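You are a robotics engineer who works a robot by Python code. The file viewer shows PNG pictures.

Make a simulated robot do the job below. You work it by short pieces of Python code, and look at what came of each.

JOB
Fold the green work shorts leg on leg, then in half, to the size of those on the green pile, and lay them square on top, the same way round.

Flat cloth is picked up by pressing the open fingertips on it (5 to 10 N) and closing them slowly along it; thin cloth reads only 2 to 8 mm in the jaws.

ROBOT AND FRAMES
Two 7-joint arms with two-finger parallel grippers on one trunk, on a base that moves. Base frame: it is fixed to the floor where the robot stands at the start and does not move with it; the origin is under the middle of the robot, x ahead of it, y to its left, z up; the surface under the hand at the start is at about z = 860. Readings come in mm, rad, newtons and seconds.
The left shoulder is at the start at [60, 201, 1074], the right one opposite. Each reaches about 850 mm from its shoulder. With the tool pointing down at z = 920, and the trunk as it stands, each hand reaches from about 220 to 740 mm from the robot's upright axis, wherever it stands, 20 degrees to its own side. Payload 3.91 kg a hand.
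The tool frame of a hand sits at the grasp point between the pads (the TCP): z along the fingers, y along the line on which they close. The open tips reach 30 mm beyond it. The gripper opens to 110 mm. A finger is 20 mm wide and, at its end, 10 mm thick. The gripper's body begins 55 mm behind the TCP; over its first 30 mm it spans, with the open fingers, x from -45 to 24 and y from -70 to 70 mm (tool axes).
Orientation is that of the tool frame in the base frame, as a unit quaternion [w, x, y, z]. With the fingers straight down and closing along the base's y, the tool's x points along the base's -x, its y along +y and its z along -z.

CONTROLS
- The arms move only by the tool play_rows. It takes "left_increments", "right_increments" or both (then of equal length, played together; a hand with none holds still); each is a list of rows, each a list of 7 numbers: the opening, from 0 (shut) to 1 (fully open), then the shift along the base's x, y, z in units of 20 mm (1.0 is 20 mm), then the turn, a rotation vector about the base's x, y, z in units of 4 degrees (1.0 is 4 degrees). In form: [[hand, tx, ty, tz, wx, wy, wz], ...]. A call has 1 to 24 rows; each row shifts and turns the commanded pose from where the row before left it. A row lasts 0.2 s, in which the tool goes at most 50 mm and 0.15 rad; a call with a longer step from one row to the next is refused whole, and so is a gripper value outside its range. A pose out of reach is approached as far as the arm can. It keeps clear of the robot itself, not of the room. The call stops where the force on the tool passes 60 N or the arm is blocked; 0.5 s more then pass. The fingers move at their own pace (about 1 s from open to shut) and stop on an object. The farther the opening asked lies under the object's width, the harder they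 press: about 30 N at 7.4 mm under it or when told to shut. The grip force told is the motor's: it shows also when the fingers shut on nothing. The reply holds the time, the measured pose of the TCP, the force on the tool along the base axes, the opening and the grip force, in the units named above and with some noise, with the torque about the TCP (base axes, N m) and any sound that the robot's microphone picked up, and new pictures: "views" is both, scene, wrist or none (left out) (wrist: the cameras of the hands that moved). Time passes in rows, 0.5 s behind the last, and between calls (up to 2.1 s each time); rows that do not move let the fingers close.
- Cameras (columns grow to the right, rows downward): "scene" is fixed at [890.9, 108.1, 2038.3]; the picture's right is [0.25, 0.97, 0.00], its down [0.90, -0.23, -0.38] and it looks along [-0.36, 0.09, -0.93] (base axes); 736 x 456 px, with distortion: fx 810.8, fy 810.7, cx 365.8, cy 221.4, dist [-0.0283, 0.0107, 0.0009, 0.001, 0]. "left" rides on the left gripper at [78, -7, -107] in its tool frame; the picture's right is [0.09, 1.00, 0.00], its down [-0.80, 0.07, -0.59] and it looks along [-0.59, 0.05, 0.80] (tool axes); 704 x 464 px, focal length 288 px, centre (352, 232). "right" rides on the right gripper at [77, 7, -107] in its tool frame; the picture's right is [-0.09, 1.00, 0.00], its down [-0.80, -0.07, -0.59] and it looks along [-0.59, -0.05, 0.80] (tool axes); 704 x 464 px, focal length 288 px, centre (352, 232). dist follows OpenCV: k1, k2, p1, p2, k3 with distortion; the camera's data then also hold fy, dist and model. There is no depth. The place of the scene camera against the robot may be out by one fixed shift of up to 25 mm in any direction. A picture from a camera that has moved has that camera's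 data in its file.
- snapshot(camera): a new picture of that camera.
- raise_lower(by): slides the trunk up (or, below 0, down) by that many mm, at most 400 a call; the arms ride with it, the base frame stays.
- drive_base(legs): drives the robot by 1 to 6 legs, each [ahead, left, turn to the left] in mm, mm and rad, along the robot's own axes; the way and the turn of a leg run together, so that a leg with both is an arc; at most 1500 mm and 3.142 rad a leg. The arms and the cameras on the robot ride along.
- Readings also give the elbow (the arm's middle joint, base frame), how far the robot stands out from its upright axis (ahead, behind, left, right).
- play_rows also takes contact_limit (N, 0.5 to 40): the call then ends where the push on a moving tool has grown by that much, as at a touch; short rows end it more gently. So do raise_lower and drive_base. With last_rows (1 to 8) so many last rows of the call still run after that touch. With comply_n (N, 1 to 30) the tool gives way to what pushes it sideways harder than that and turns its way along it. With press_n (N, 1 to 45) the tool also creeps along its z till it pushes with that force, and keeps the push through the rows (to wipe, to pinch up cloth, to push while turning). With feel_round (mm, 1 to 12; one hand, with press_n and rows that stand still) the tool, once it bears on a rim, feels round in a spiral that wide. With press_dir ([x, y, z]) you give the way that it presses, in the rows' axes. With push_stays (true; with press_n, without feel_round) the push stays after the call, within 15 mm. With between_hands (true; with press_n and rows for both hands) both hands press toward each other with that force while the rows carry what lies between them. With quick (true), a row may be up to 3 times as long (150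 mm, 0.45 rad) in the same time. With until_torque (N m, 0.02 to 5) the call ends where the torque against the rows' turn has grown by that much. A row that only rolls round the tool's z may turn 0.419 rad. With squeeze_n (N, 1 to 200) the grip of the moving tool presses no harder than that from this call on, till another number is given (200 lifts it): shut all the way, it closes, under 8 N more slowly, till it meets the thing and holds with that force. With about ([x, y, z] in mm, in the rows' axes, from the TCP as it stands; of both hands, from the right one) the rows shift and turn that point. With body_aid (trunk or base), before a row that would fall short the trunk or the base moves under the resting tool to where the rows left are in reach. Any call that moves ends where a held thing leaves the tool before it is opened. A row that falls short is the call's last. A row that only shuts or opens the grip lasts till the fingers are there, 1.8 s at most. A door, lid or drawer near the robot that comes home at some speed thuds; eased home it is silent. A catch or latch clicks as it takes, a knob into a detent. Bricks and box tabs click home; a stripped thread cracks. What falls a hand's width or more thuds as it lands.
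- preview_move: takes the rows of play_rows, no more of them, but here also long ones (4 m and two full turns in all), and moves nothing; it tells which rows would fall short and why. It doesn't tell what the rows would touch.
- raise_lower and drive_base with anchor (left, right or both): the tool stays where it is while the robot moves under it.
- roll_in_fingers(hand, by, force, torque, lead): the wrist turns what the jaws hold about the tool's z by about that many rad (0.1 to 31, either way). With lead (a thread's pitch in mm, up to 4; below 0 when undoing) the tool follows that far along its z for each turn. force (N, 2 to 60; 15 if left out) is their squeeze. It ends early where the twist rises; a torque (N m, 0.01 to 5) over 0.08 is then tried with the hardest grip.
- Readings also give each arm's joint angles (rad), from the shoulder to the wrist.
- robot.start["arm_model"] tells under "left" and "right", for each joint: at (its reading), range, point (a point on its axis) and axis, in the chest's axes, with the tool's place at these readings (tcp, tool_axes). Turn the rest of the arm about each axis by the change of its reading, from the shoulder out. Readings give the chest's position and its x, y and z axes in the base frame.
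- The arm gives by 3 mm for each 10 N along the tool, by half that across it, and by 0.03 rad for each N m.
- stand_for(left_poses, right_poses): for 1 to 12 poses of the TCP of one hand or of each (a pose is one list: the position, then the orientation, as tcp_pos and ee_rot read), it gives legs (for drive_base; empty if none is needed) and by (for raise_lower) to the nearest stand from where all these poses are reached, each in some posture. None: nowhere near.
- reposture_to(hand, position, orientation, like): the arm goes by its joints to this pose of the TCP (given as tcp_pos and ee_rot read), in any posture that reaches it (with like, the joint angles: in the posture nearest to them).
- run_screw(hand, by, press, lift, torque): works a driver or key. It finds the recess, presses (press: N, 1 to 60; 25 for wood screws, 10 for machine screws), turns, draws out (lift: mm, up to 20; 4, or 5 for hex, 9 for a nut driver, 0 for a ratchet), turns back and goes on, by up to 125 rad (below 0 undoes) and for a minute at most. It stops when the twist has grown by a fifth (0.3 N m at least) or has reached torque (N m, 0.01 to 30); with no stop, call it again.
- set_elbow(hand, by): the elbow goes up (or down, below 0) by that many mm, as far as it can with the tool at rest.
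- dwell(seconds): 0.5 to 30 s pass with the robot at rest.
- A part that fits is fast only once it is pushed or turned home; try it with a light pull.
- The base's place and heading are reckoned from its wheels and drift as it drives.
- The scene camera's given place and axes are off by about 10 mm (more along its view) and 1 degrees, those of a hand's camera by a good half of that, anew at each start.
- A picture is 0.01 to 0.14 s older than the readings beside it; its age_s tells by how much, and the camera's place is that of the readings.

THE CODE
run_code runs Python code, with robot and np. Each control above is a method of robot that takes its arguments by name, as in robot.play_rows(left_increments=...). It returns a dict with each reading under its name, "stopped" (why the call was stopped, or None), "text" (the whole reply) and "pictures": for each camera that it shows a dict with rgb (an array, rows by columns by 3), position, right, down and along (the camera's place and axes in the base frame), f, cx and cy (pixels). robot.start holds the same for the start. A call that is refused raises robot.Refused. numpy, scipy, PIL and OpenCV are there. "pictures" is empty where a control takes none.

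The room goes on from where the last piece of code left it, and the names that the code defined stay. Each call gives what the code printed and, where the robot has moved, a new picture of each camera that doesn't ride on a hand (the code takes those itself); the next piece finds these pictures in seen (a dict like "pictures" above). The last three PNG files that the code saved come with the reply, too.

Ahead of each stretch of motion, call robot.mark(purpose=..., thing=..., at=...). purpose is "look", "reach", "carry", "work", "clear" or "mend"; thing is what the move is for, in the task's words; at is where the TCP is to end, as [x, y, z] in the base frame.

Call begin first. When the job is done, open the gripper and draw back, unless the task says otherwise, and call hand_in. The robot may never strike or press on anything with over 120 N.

Request:
begin()

```text
The code runs in /workdir/runs/start0.
clock: 0.0
left_tcp_pos: [403.5, 355.0, 1185.9]
left_ee_rot: [-0.001, -0.001, 1.0, -0.001]
left_force: [0.0, 0.0, 0.0]
left_moment: [0.0, 0.0, 0.0]
left_width: 110.1
left_gripper_force: 0.0
left_joint angles: [0.084, 0.094, -0.019, 1.429, -0.346, 1.58, -0.112]
left_elbow: [92.0, 319.0, 1389.0]
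right_tcp_pos: [434.8, -96.2, 1191.1]
right_ee_rot: [-0.001, 0.0, 1.0, 0.0]
right_force: [0.0, 0.0, 0.0]
right_moment: [0.0, 0.0, 0.0]
right_width: 110.1
right_gripper_force: 0.0
right_joint angles: [-0.92, 0.408, -0.59, 1.367, -0.105, 1.553, 0.363]
right_elbow: [141.0, -208.0, 1402.0]
trunk travel left (down, up): [-518.0, 72.0]
robot x, y, heading: [1.6, -1.2, -0.0]
stands out: [480.0, 290.0, 420.0, 300.0]
chest position: [1.6, 0.7, 1074.0]
chest axes: [[1.0, 0.0, -0.0015], [0.0, 1.0, -0.0006], [0.0015, 0.0006, 1.0]]
at 0 s; pictures: scene
```

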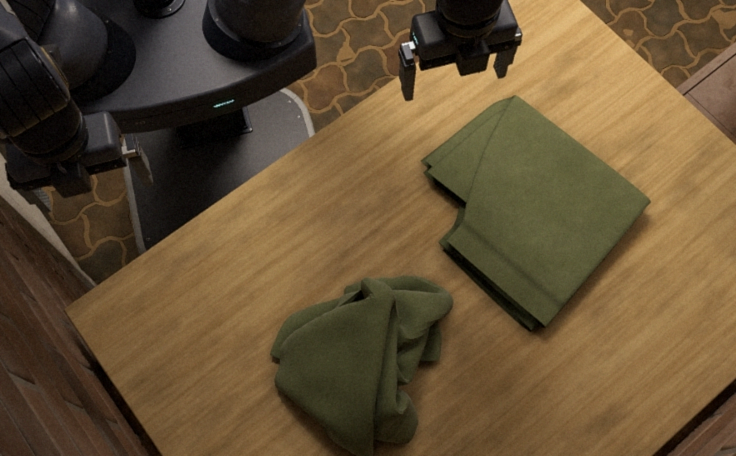

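```python
from PIL import Image
import cv2, os
print(os.getcwd())
print(robot.start.keys())
print(robot.start['text'] if 'text' in robot.start else '')
P={}
for c in ['scene','left','right']:
    r=robot.snapshot(camera=c)
    p=r['pictures'][c]
    P[c]=p
    print(c,{k:v for k,v in p.items() if k!='rgb'})
    im=Image.fromarray(p['rgb'])
    im.resize((im.width*2,im.height*2),Image.LANCZOS).save(f's0_{c}.png')
print(robot.start['arm_model'])
```

```text
/workdir/runs/start0
dict_keys(['stopped', 'text', 'clock', 'left_tcp_pos', 'left_ee_rot', 'left_force', 'left_moment', 'left_width', 'left_gripper_force', 'left_joint angles', 'left_elbow', 'right_tcp_pos', 'right_ee_rot', 'right_force', 'right_moment', 'right_width', 'right_gripper_force', 'right_joint angles', 'right_elbow', 'trunk travel left (down, up)', 'robot x, y, heading', 'stands out', 'chest position', 'chest axes', 'pictures', 'arm_model'])
clock: 0.0
left_tcp_pos: [403.5, 355.0, 1185.9]
left_ee_rot: [-0.001, -0.001, 1.0, -0.001]
left_force: [0.0, 0.0, 0.0]
left_moment: [0.0, 0.0, 0.0]
left_width: 110.1
left_gripper_force: 0.0
left_joint angles: [0.084, 0.094, -0.019, 1.429, -0.346, 1.58, -0.112]
left_elbow: [92.0, 319.0, 1389.0]
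right_tcp_pos: [434.8, -96.2, 1191.1]
right_ee_rot: [-0.001, 0.0, 1.0, 0.0]
right_force: [0.0, 0.0, 0.0]
right_moment: [0.0, 0.0, 0.0]
right_width: 110.1
right_gripper_force: 0.0
right_joint angles: [-0.92, 0.408, -0.59, 1.367, -0.105, 1.553, 0.363]
right_elbow: [141.0, -208.0, 1402.0]
trunk travel left (down, up): [-518.0, 72.0]
robot x, y, heading: [1.6, -1.2, -0.0]
stands out: [480.0, 290.0, 420.0, 300.0]
chest position: [1.6, 0.7, 1074.0]
chest axes: [[1.0, 0.0, -0.0015], [0.0, 1.0, -0.0006], [0.0015, 0.0006, 1.0]]
scene {'position': array([ 890.9,  108.1, 2038.3]), 'right': array([0.2488, 0.9685, 0.    ]), 'down': array([ 0.8975, -0.2306, -0.3759]), 'along': array([-0.364 ,  0.0935, -0.9267]), 'f': 810.8, 'cx': 365.8, 'cy': 221.4, 'fy': 810.7, 'dist': array([-0.0283,  0.0107,  0.0009,  0.001 ,  0.    ]), 'model': 'radial', 'age_s': 0.092}
left {'position': array([ 326.5,  348.3, 1292.6]), 'right': array([-0.0891,  0.9961, -0.0011]), 'down': array([0.8014, 0.0724, 0.5937]), 'along': array([ 0.5914,  0.052 , -0.8047]), 'f': 288.4, 'cx': 352.0, 'cy': 232.0, 'age_s': 0.022}
right {'position': array([ 357.3,  -89.2, 1298.9]), 'right': array([ 8.850e-02,  9.961e-01, -8.000e-04]), 'down': array([ 0.8013, -0.0707,  0.5941]), 'along': array([ 0.5918, -0.0532, -0.8044]), 'f': 288.4, 'cx': 352.0, 'cy': 232.0, 'age_s': 0.024}
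{'left': {'at': [0.08447, 0.0946, -0.01868, 1.42995, -0.34592, 1.57935, -0.11083], 'range': [[-2.25147, 2.25147], [-1.46608, 2.05949], [-2.56563, 2.56563], [0.03491, 2.6529], [-2.86234, 2.86234], [-2.00713, 2.00713], [-3.00197, 3.00197]], 'point': [[58.7, 145.6, -150.8], [58.4, 200.7, 0.4], [67.8, 236.0, 95.0], [89.8, 318.4, 315.7], [189.0, 329.7, 316.7], [399.8, 353.5, 318.8], [399.9, 353.5, 248.8]], 'axis': [[-0.0014, 0.3423, 0.9396], [-0.0839, 0.9362, -0.3412], [-0.0927, -0.3483, -0.9328], [-0.1024, 0.9352, -0.339], [-0.9936, -0.1123, -0.0097], [-0.1123, 0.9937, 0.0002], [-0.0012, -0.0003, 1.0]], 'slides': [False, False, False, False, False, False, False], 'tcp': [400.0, 353.5, 113.8], 'tool_axes': [[-1.0, -0.0017, -0.0012], [-0.0017, 1.0, 0.0003], [0.0012, 0.0003, -1.0]]}, 'right': {'at': [-0.91926, 0.40806, -0.58992, 1.36729, -0.10472, 1.55369, 0.36268], 'range': [[-2.25147, 2.25147], [-1.46608, 2.05949], [-2.56563, 2.56563], [0.03491, 2.6529], [-2.86234, 2.86234], [-2.00713, 2.00713], [-3.00197, 3.00197]], 'point': [[58.7, -146.8, -151.0], [58.4, -202.1, 0.2], [82.7, -204.0, 98.6], [139.3, -208.5, 328.3], [232.7, -173.1, 326.8], [431.0, -97.9, 323.5], [431.1, -97.8, 253.5]], 'axis': [[0.0014, 0.3435, -0.9392], [-0.7954, 0.5696, 0.2072], [0.2393, -0.0189, 0.9708], [-0.3512, 0.9304, 0.1047], [0.9349, 0.3546, -0.0153], [-0.3546, 0.935, 0.0002], [0.0016, 0.0009, -1.0]], 'slides': [False, False, False, False, False, False, False], 'tcp': [431.3, -97.7, 118.5], 'tool_axes': [[-1.0, 0.0002, -0.0016], [0.0002, 1.0, 0.0009], [0.0016, 0.0009, -1.0]]}}
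at 0 s; pictures: s0_scene.png, s0_left.png, s0_right.png
```

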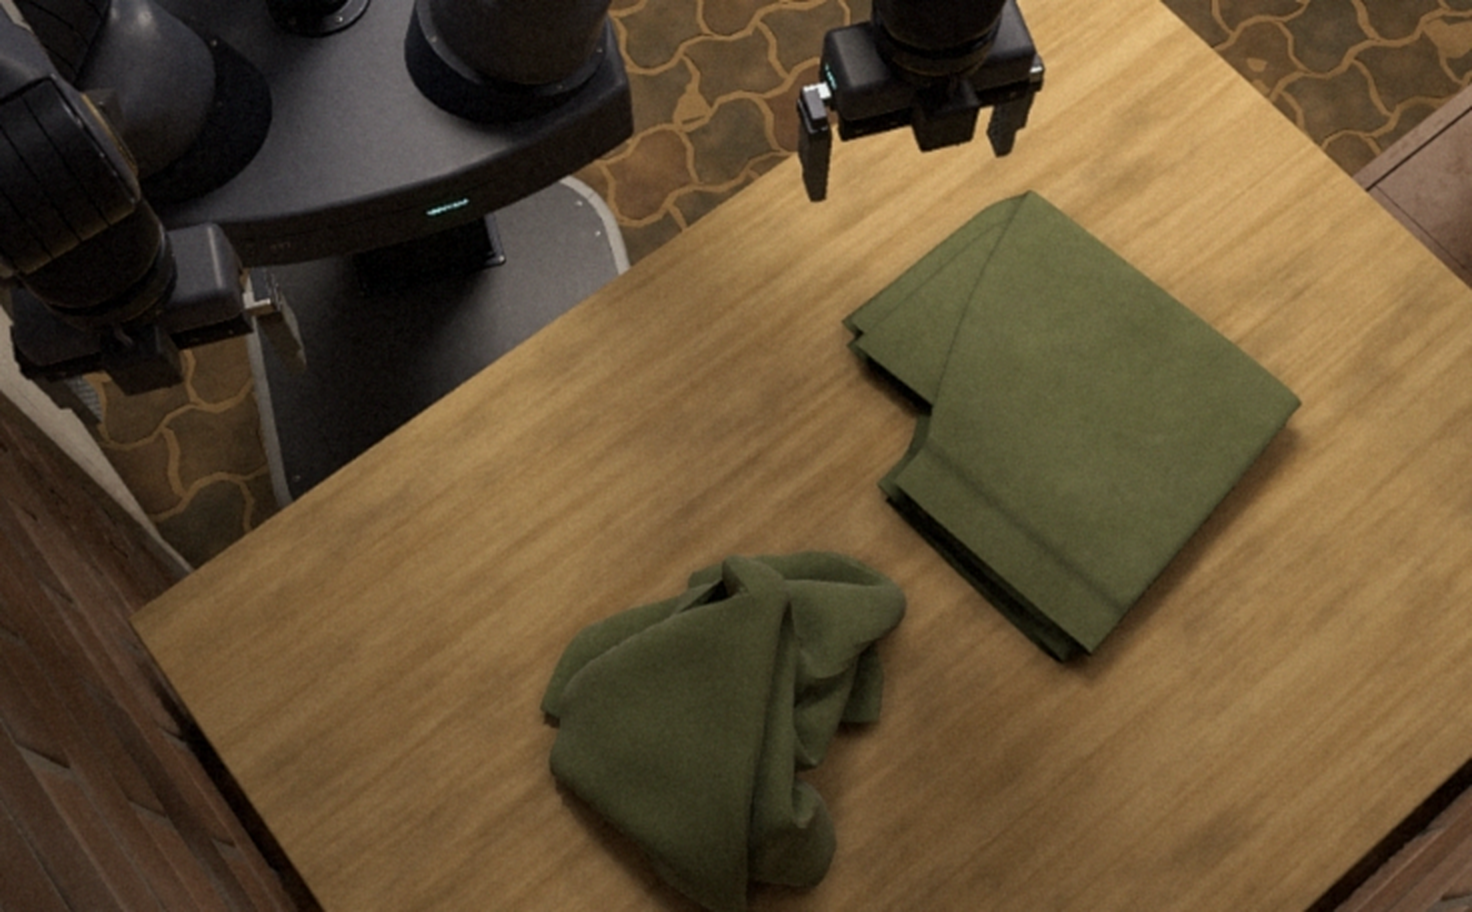

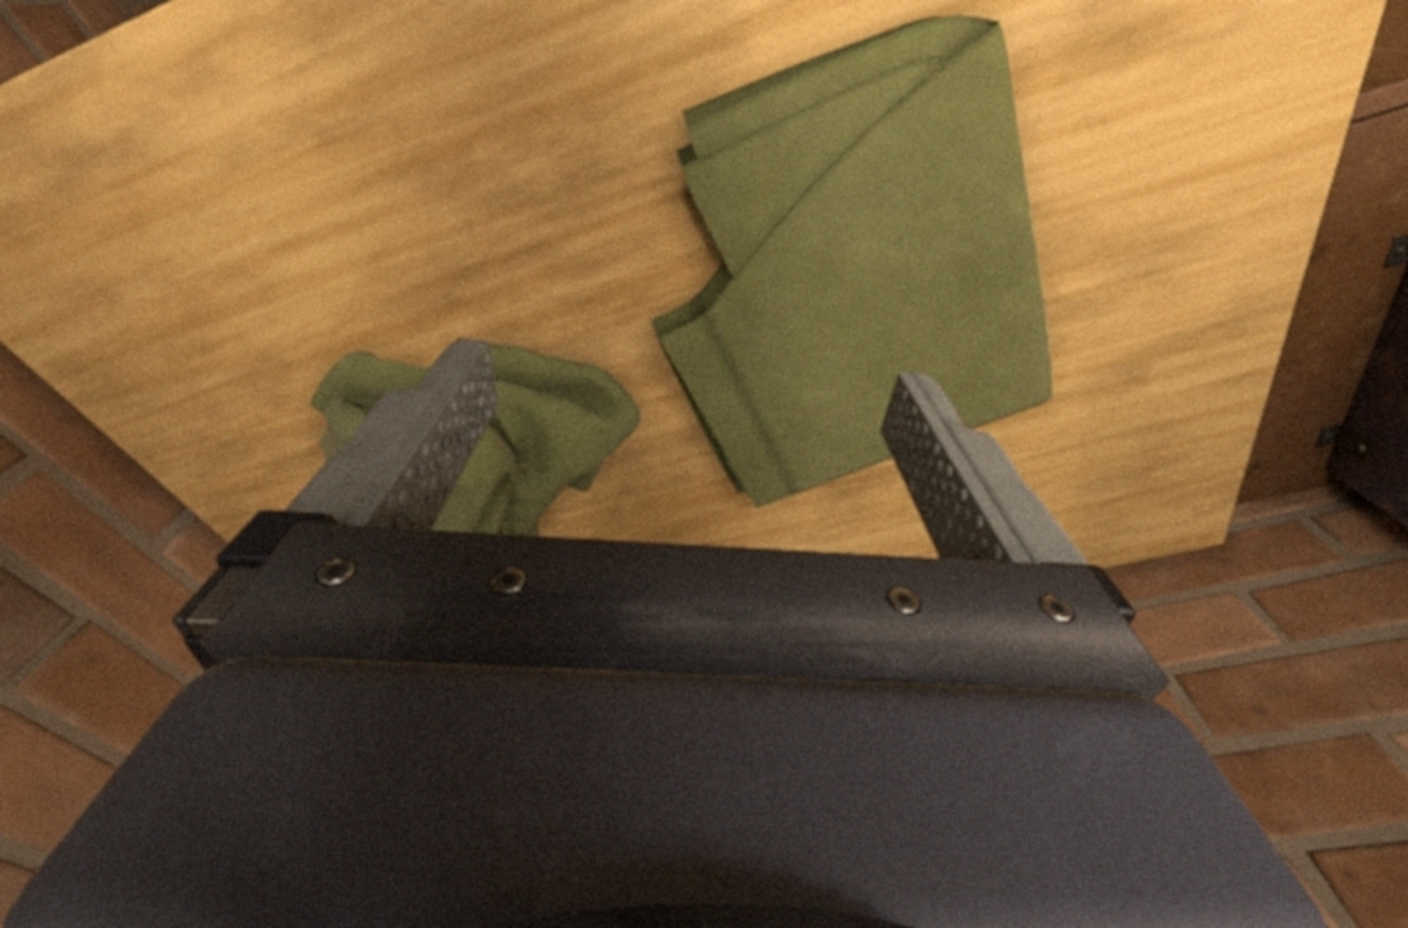

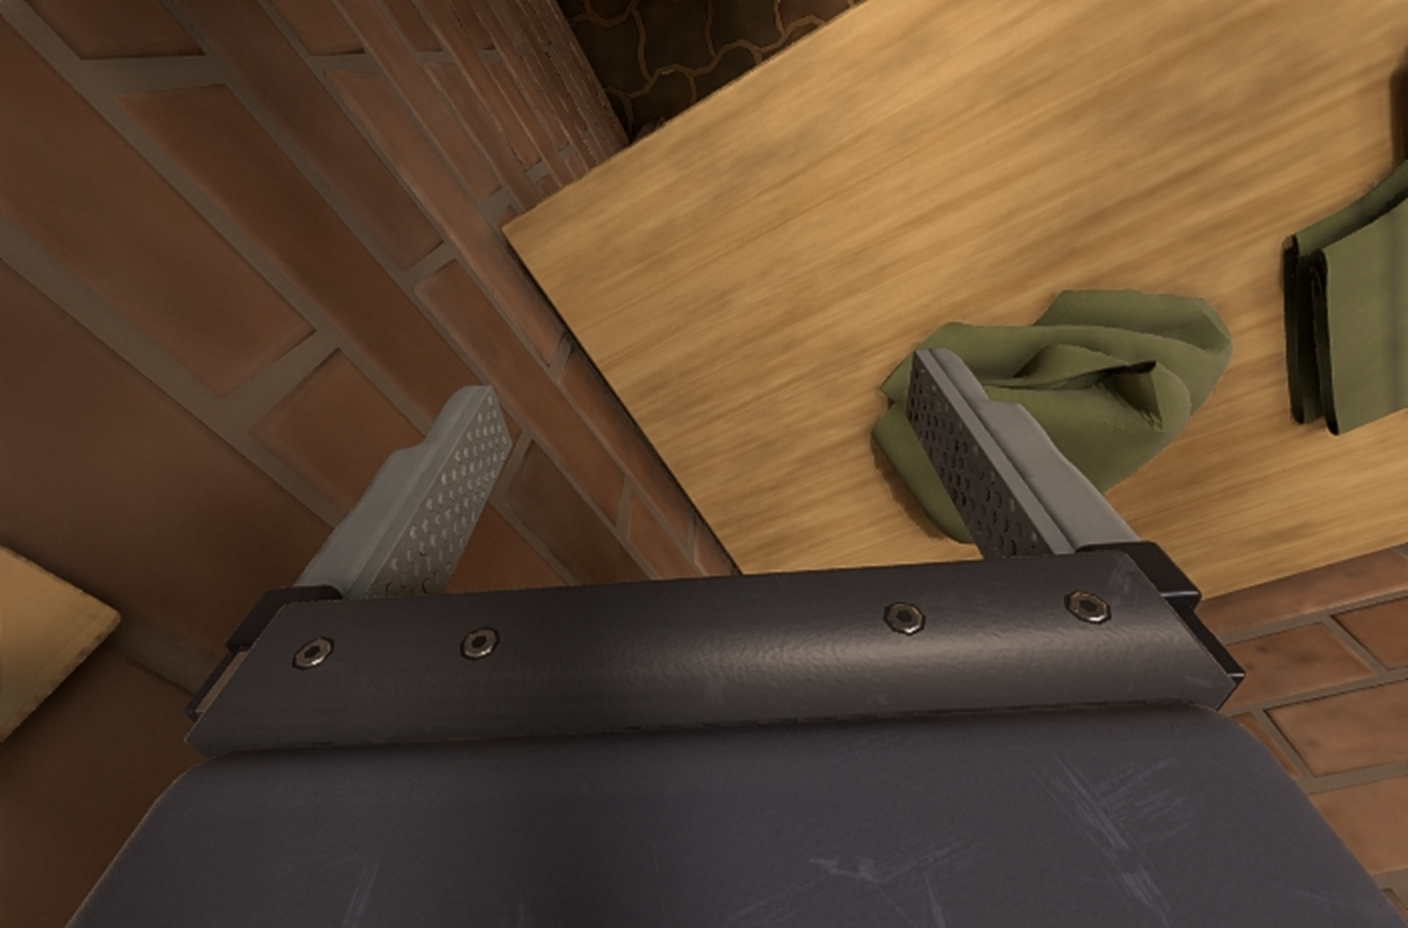

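```python
from PIL import ImageDraw
def ray(p,u,v):
    x=(u-p['cx'])/p['f']; y=(v-p['cy'])/p.get('fy',p['f'])
    if 'dist' in p:
        K=np.array([[p['f'],0,p['cx']],[0,p['fy'],p['cy']],[0,0,1]])
        x,y=cv2.undistortPoints(np.array([[[u,v]]],float),K,np.array(p['dist']))[0,0]
    d=x*np.array(p['right'])+y*np.array(p['down'])+np.array(p['along'])
    return np.array(p['position'],float),d/np.linalg.norm(d)
def onz(p,u,v,z):
    o,d=ray(p,u,v); return o+d*(z-o[2])/d[2]
def proj(p,X):
    X=np.asarray(X,float); d=X-np.array(p['position'])
    zc=d@np.array(p['along']); x=d@np.array(p['right'])/zc; y=d@np.array(p['down'])/zc
    if 'dist' in p:
        k1,k2,p1,p2,k3=p['dist']; r2=x*x+y*y; g=1+k1*r2+k2*r2**2+k3*r2**3
        x,y=x*g+2*p1*x*y+p2*(r2+2*x*x), y*g+p1*(r2+2*y*y)+2*p2*x*y
    u=p['f']*x+p['cx']; v=p.get('fy',p['f'])*y+p['cy']
    u=np.where(zc>0,u,-1e4); v=np.where(zc>0,v,-1e4)
    return np.stack([u,v],-1)
def tri(obs):
    A=np.zeros((3,3));b=np.zeros(3);R=[]
    for p,u,v in obs:
        o,d=ray(p,u,v);M=np.eye(3)-np.outer(d,d);A+=M;b+=M@o;R.append((o,M))
    X=np.linalg.solve(A,b)
    return X,[round(float(np.linalg.norm(M@(X-o))),1) for o,M in R]
def ortho(p,z,x0,x1,y0,y1,s=1.0,name=None,gain=1.0,grid=100):
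    # rows: x increasing downward; columns: y increasing to right (like the scene camera)
    xs=np.arange(x0,x1,1/s); ys=np.arange(y0,y1,1/s)
    X,Y=np.meshgrid(xs,ys,indexing='ij')
    uv=proj(p,np.stack([X,Y,np.full_like(X,z)],-1)).astype(np.float32)
    im=cv2.remap(p['rgb'],uv[...,0],uv[...,1],cv2.INTER_CUBIC)
    im=np.clip(im.astype(float)*gain,0,255).astype(np.uint8)
    I=Image.fromarray(im); D=ImageDraw.Draw(I,'RGBA')
    if grid:
        for x in range(int(np.ceil(x0/grid)*grid),int(x1),grid):
            D.line([(0,(x-x0)*s),(I.width,(x-x0)*s)],fill=(255,255,255,60)); D.text((2,(x-x0)*s),f'x{x}',fill=(255,255,0,255))
        for y in range(int(np.ceil(y0/grid)*grid),int(y1),grid):
            D.line([((y-y0)*s,0),((y-y0)*s,I.height)],fill=(255,255,255,60)); D.text(((y-y0)*s+2,2),f'y{y}',fill=(255,255,0,255))
    if name: I.save(name)
    return I
S,L,R_=P['scene'],P['left'],P['right']
print('table corner',tri([(S,130/2,618/2),(R_,502/2,229/2)]))
print('pile c1',tri([(S,1031/2,190/2),(L,998/2,22/2)]))
print('pile c2',tri([(S,1301/2,403/2),(L,1051/2,398/2)]))
print('pile c3',tri([(S,1090/2,652/2),(L,758/2,505/2),(R_,1337/2,434/2)]))
print('pile c4',tri([(S,892/2,484/2),(L,660/2,336/2),(R_,1322/2,251/2)]))
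ortho(S,860,0,1200,-400,1000,0.9,'o_s.png')
ortho(L,860,0,1200,-400,1000,0.9,'o_l.png')
ortho(R_,860,0,1200,-400,1000,0.9,'o_r.png')
```

```text
table corner (array([ 454.75325254, -245.80318666,  863.75323706]), [1.3, 1.3])
pile c1 (array([306.40265462, 498.18937927, 928.88736912]), [4.1, 4.1])
pile c2 (array([524.93651547, 643.8040807 , 903.99639547]), [7.9, 7.9])
pile c3 (array([668.8195285 , 429.16098652, 888.58039673]), [8.2, 2.6, 8.5])
pile c4 (array([508.02912738, 330.04498961, 890.88776685]), [5.5, 1.5, 6.6])
at 0 s; pictures: o_s.png, o_l.png, o_r.png
```

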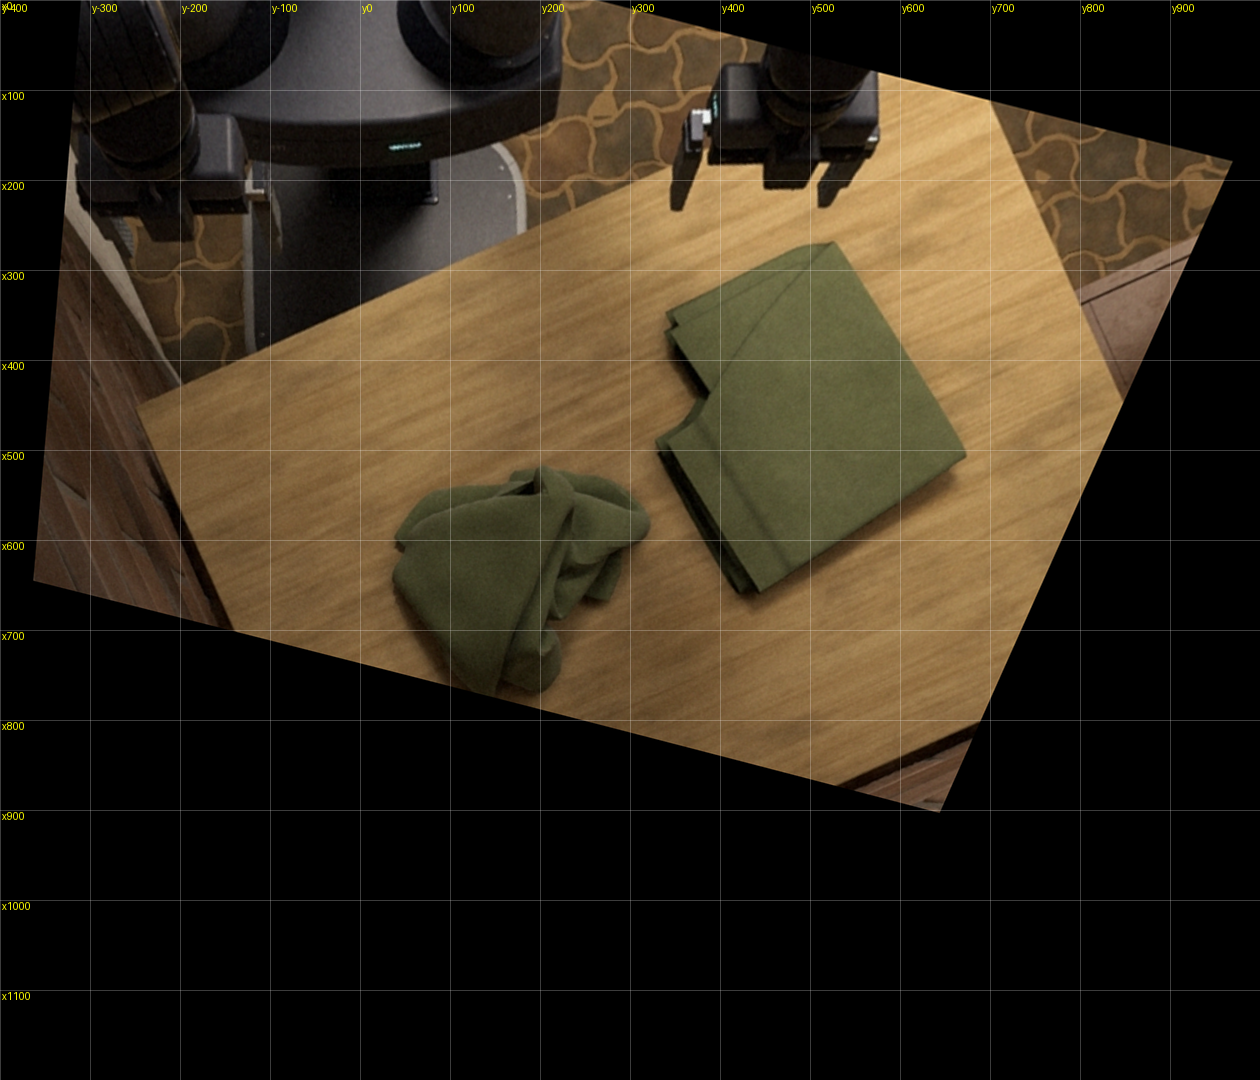

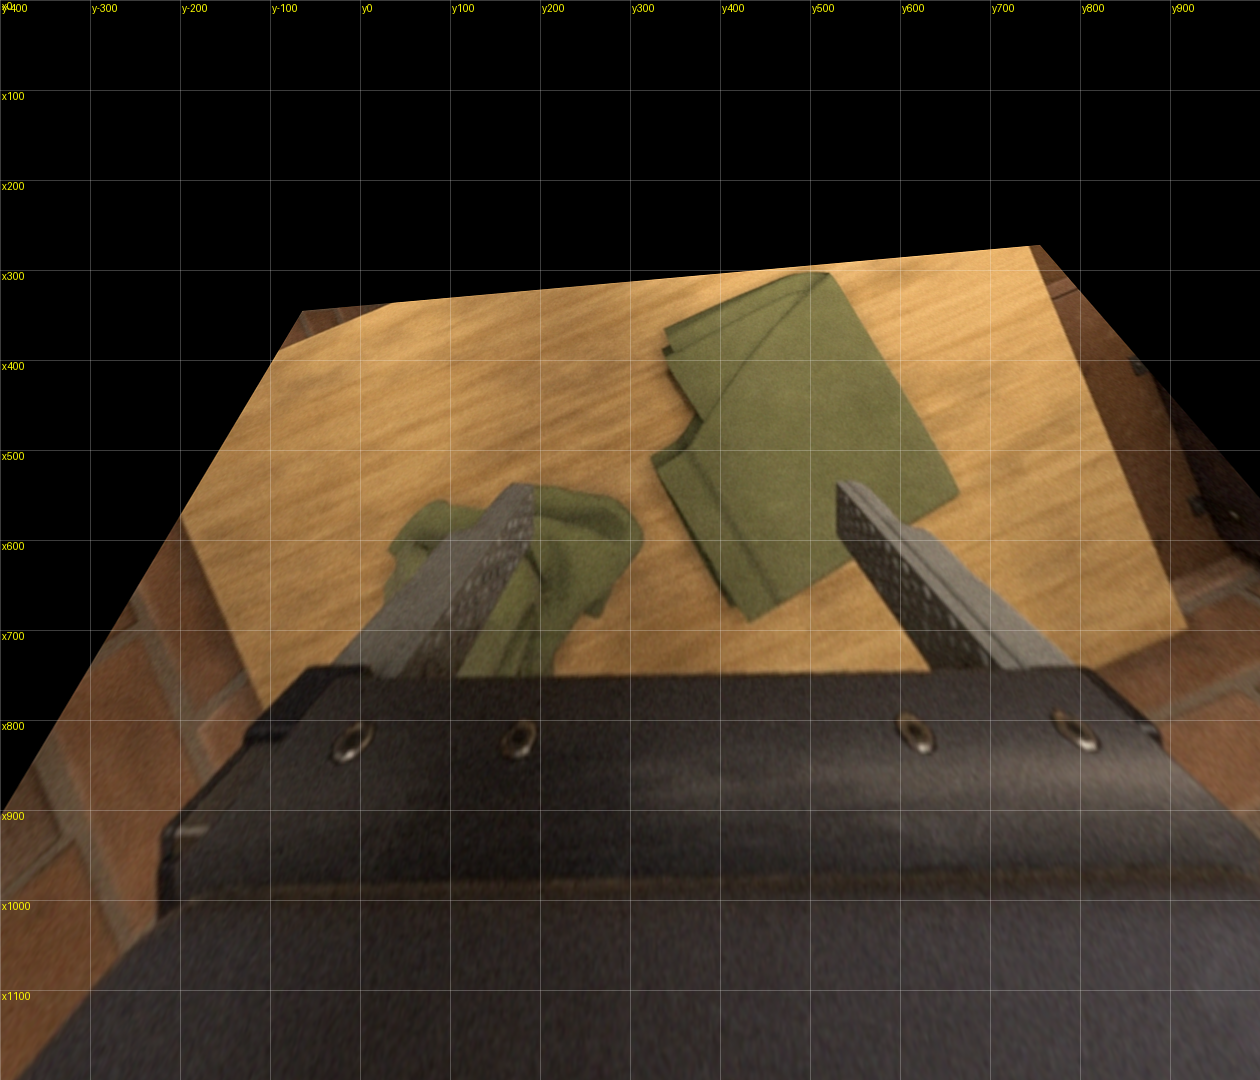

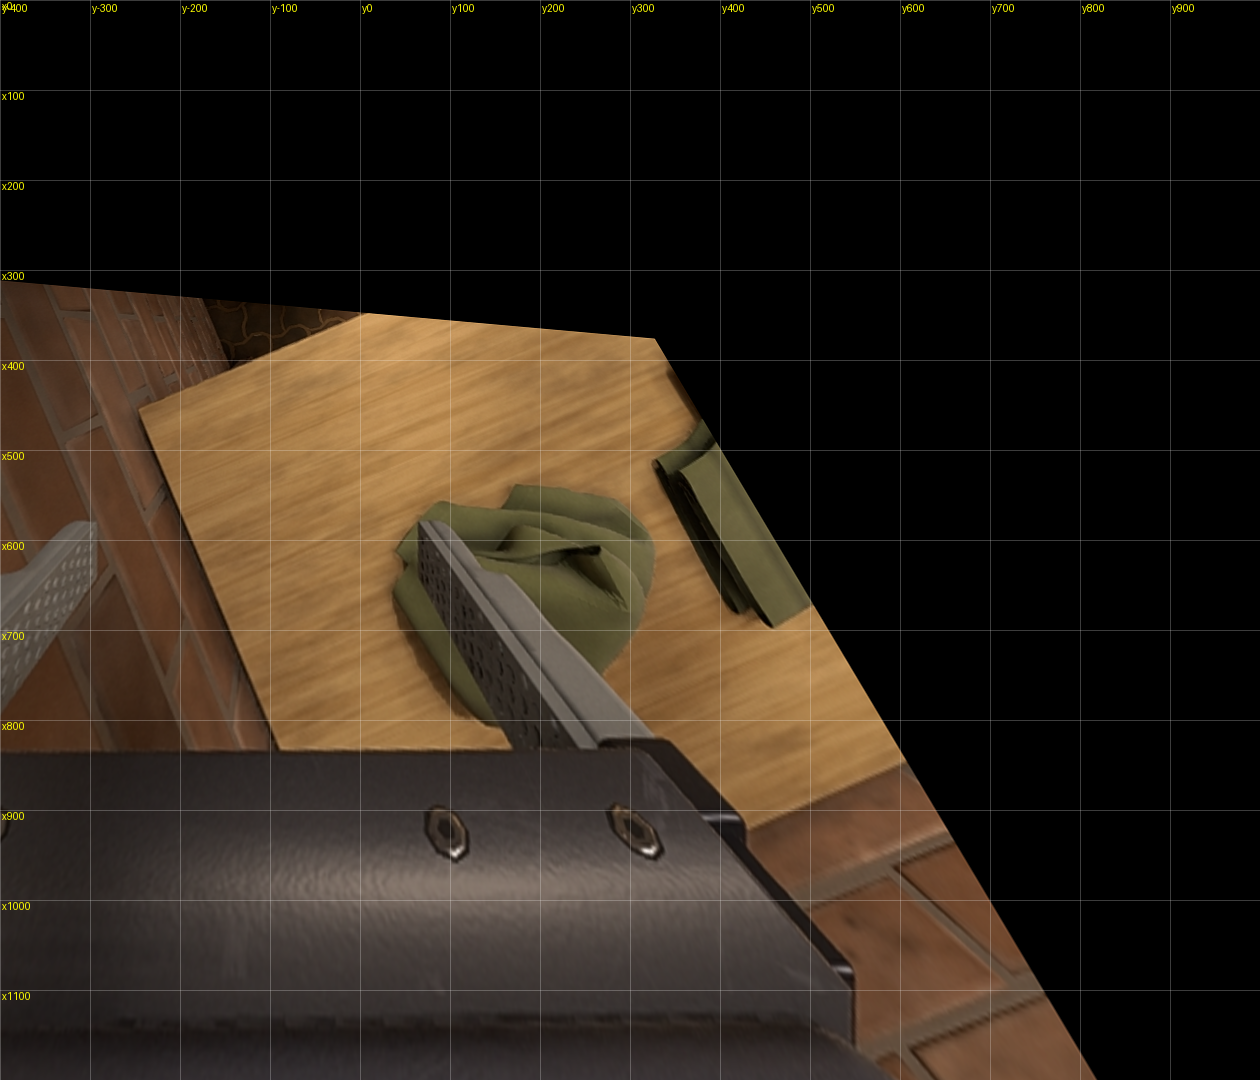

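```python
def snap(c,n=6):
    ps=[robot.snapshot(camera=c)['pictures'][c] for _ in range(n)]
    p=dict(ps[-1]); p['rgb']=np.mean([q['rgb'].astype(float) for q in ps],0).round().astype(np.uint8); return p
def crop(p,u0,v0,u1,v1,s,name,gam=0.7,gain=1.2,ticks=20):
    a=p['rgb'][v0:v1,u0:u1].astype(float)/255
    a=np.clip(a**gam*gain,0,1)
    I=Image.fromarray((a*255).astype(np.uint8)).resize((int((u1-u0)*s),int((v1-v0)*s)),Image.BICUBIC)
    D=ImageDraw.Draw(I)
    if ticks:
        for u in range(int(np.ceil(u0/ticks)*ticks),u1,ticks):
            D.line([((u-u0+.5)*s,0),((u-u0+.5)*s,8)],fill=(0,0,255)); D.text(((u-u0+.5)*s+2,8),str(u),fill=(0,0,255))
        for v in range(int(np.ceil(v0/ticks)*ticks),v1,ticks):
            D.line([(0,(v-v0+.5)*s),(8,(v-v0+.5)*s)],fill=(0,0,255)); D.text((10,(v-v0+.5)*s-5),str(v),fill=(0,0,255))
    I.save(name); return I
S=snap('scene',10);L=snap('left',10);R_=snap('right',6)
S0,L0,R0=S,L,R_
crop(S,255,260,470,456,5.5,'c1.png',gam=0.8,gain=1.8)
crop(S,405,80,665,345,4.5,'c2.png',gam=0.8,gain=1.5)
crop(R_,420,70,704,290,4.5,'c3.png',gam=0.8,gain=1.5)
```

```text
at 0 s; pictures: c1.png, c2.png, c3.png
```

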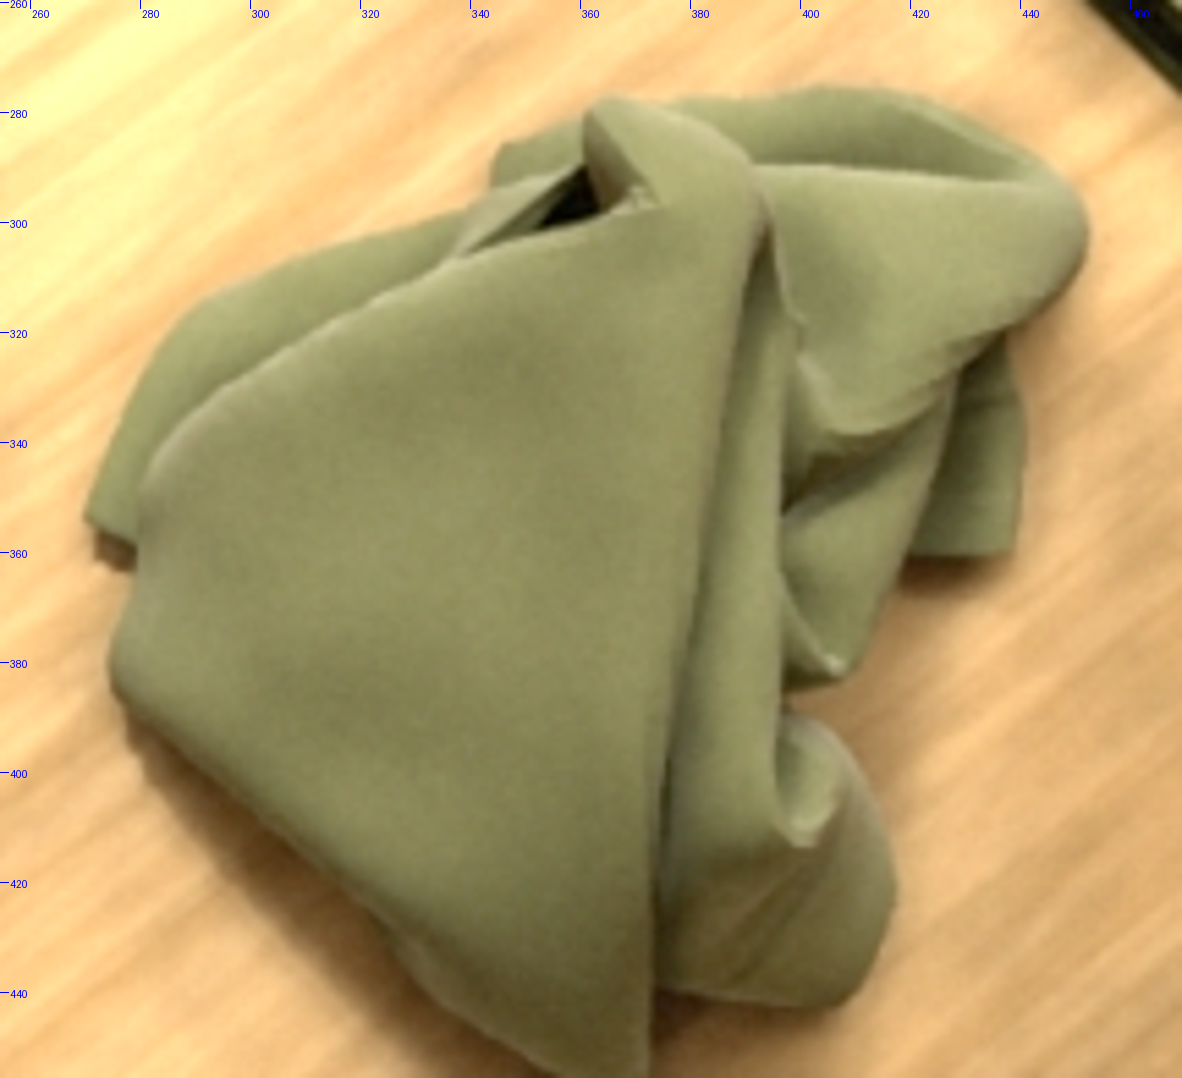

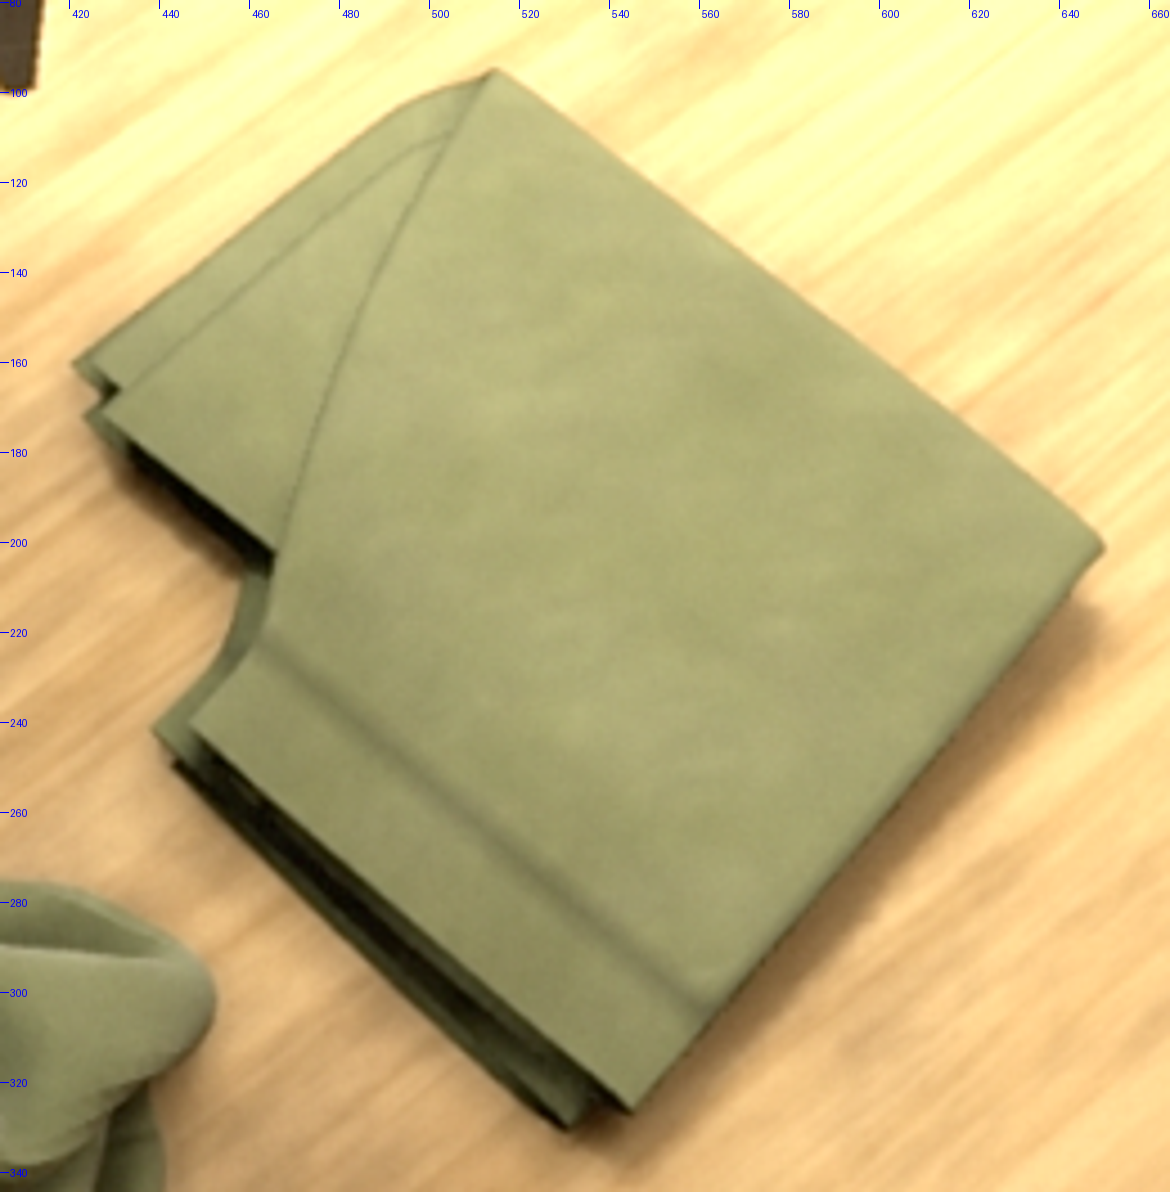

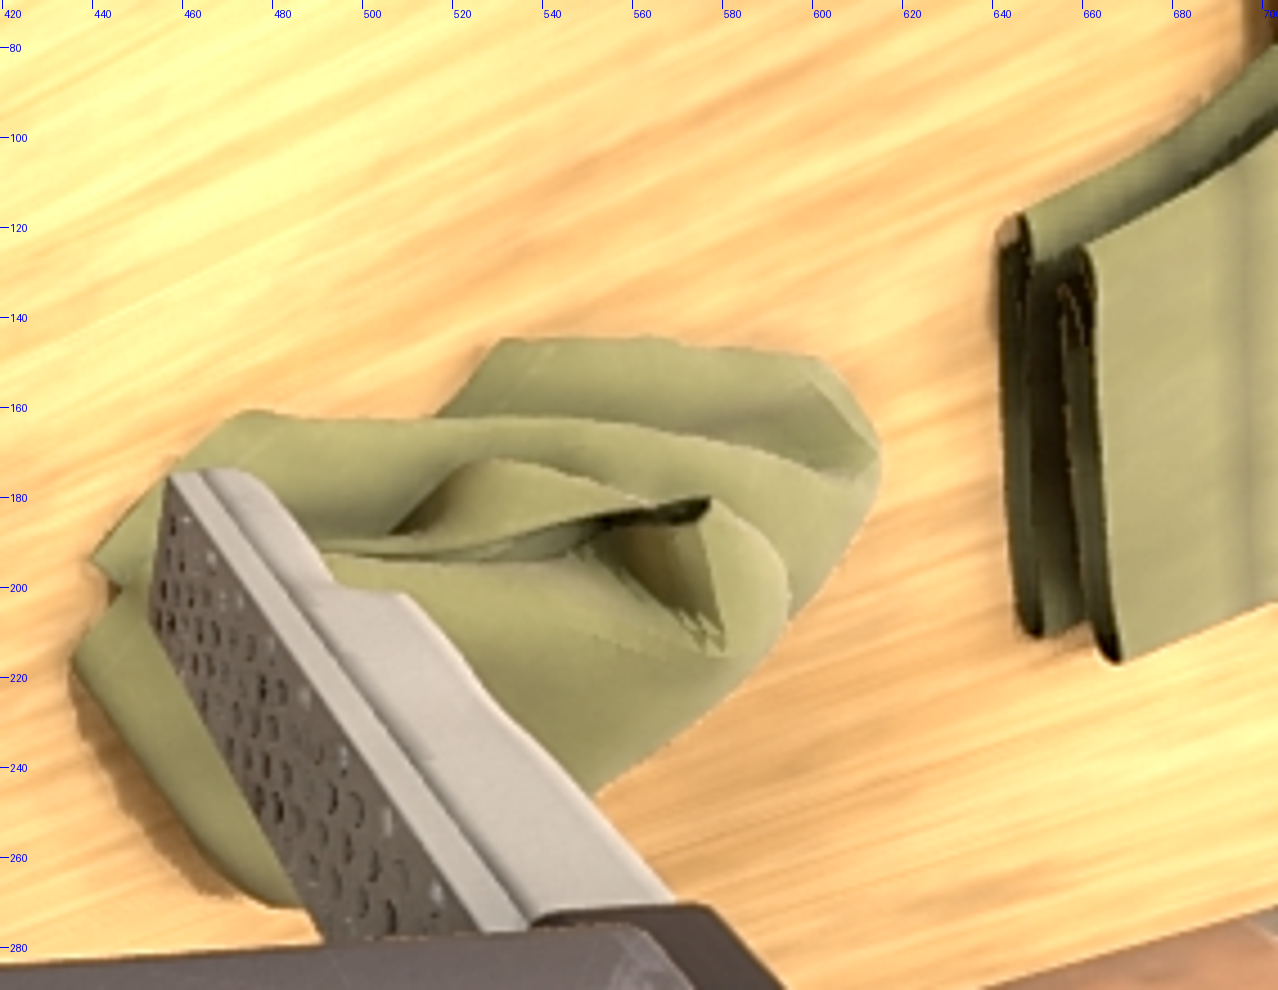

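```python
crop(S,385,300,460,385,12,'c1.png',gam=1.0,gain=2.4,ticks=10)
crop(L,140,150,340,280,6,'c2.png',gam=1.0,gain=1.6,ticks=10)
print('band corner',tri([(S,438.5,360),(L,293.5,244.5)]))
print('hem top',tri([(S,362,280),(R_,577,181)]))
print('heap near corner',tri([(S,345,286),(R_,531,145)]))
print('heap right corner',tri([(S,270,354),(R_,440,195),(L,156,201)]))
# fingertips in the scene picture
for nm,X in [('L-',[403.5,355-60,1185.9-30]),('L+',[403.5,355+60,1185.9-30]),('R+',[434.8,-96.2+60,1191.1-30]),('R-',[434.8,-96.2-60,1191.1-30])]:
    print(nm,proj(S,X))
crop(S,390,0,540,110,8,'c3.png',gam=0.6,gain=1.2,ticks=10)
for z in [200,300]:
    print(z,[onz(S,u,v,z).round() for u,v in [(285,88),(313,130),(124,175),(143,250)]])
print([onz(S,u,v,920).round() for u,v in [(315,45),(305,20),(200,95),(110,112)]])
```

```text
band corner (array([670.08121324, 271.56581181, 877.98001426]), [1.6, 1.6])
hem top (array([551.57269206, 188.8687709 , 957.05645146]), [1.5, 1.5])
heap near corner (array([529.88502018, 166.41666311, 875.30767888]), [3.5, 3.5])
heap right corner (array([602.79911451,  38.42788715, 872.35117998]), [2.7, 4.4, 3.0])
L- [413.61977468 102.35229782]
L+ [504.97805406  81.89484063]
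R+ [153.73116051 182.64322228]
R- [ 53.50864175 205.73021054]
200 [array([-250.,  182.,  200.]), array([-110.,  225.,  200.]), array([-104., -264.,  200.]), array([ 107., -247.,  200.])]
300 [array([-188.,  178.,  300.]), array([-56., 219., 300.]), array([ -50., -244.,  300.]), array([ 150., -228.,  300.])]
[array([129., 218., 920.]), array([ 77., 213., 920.]), array([175.,  19., 920.]), array([ 170., -125.,  920.])]
at 0 s; pictures: c1.png, c2.png, c3.png
```

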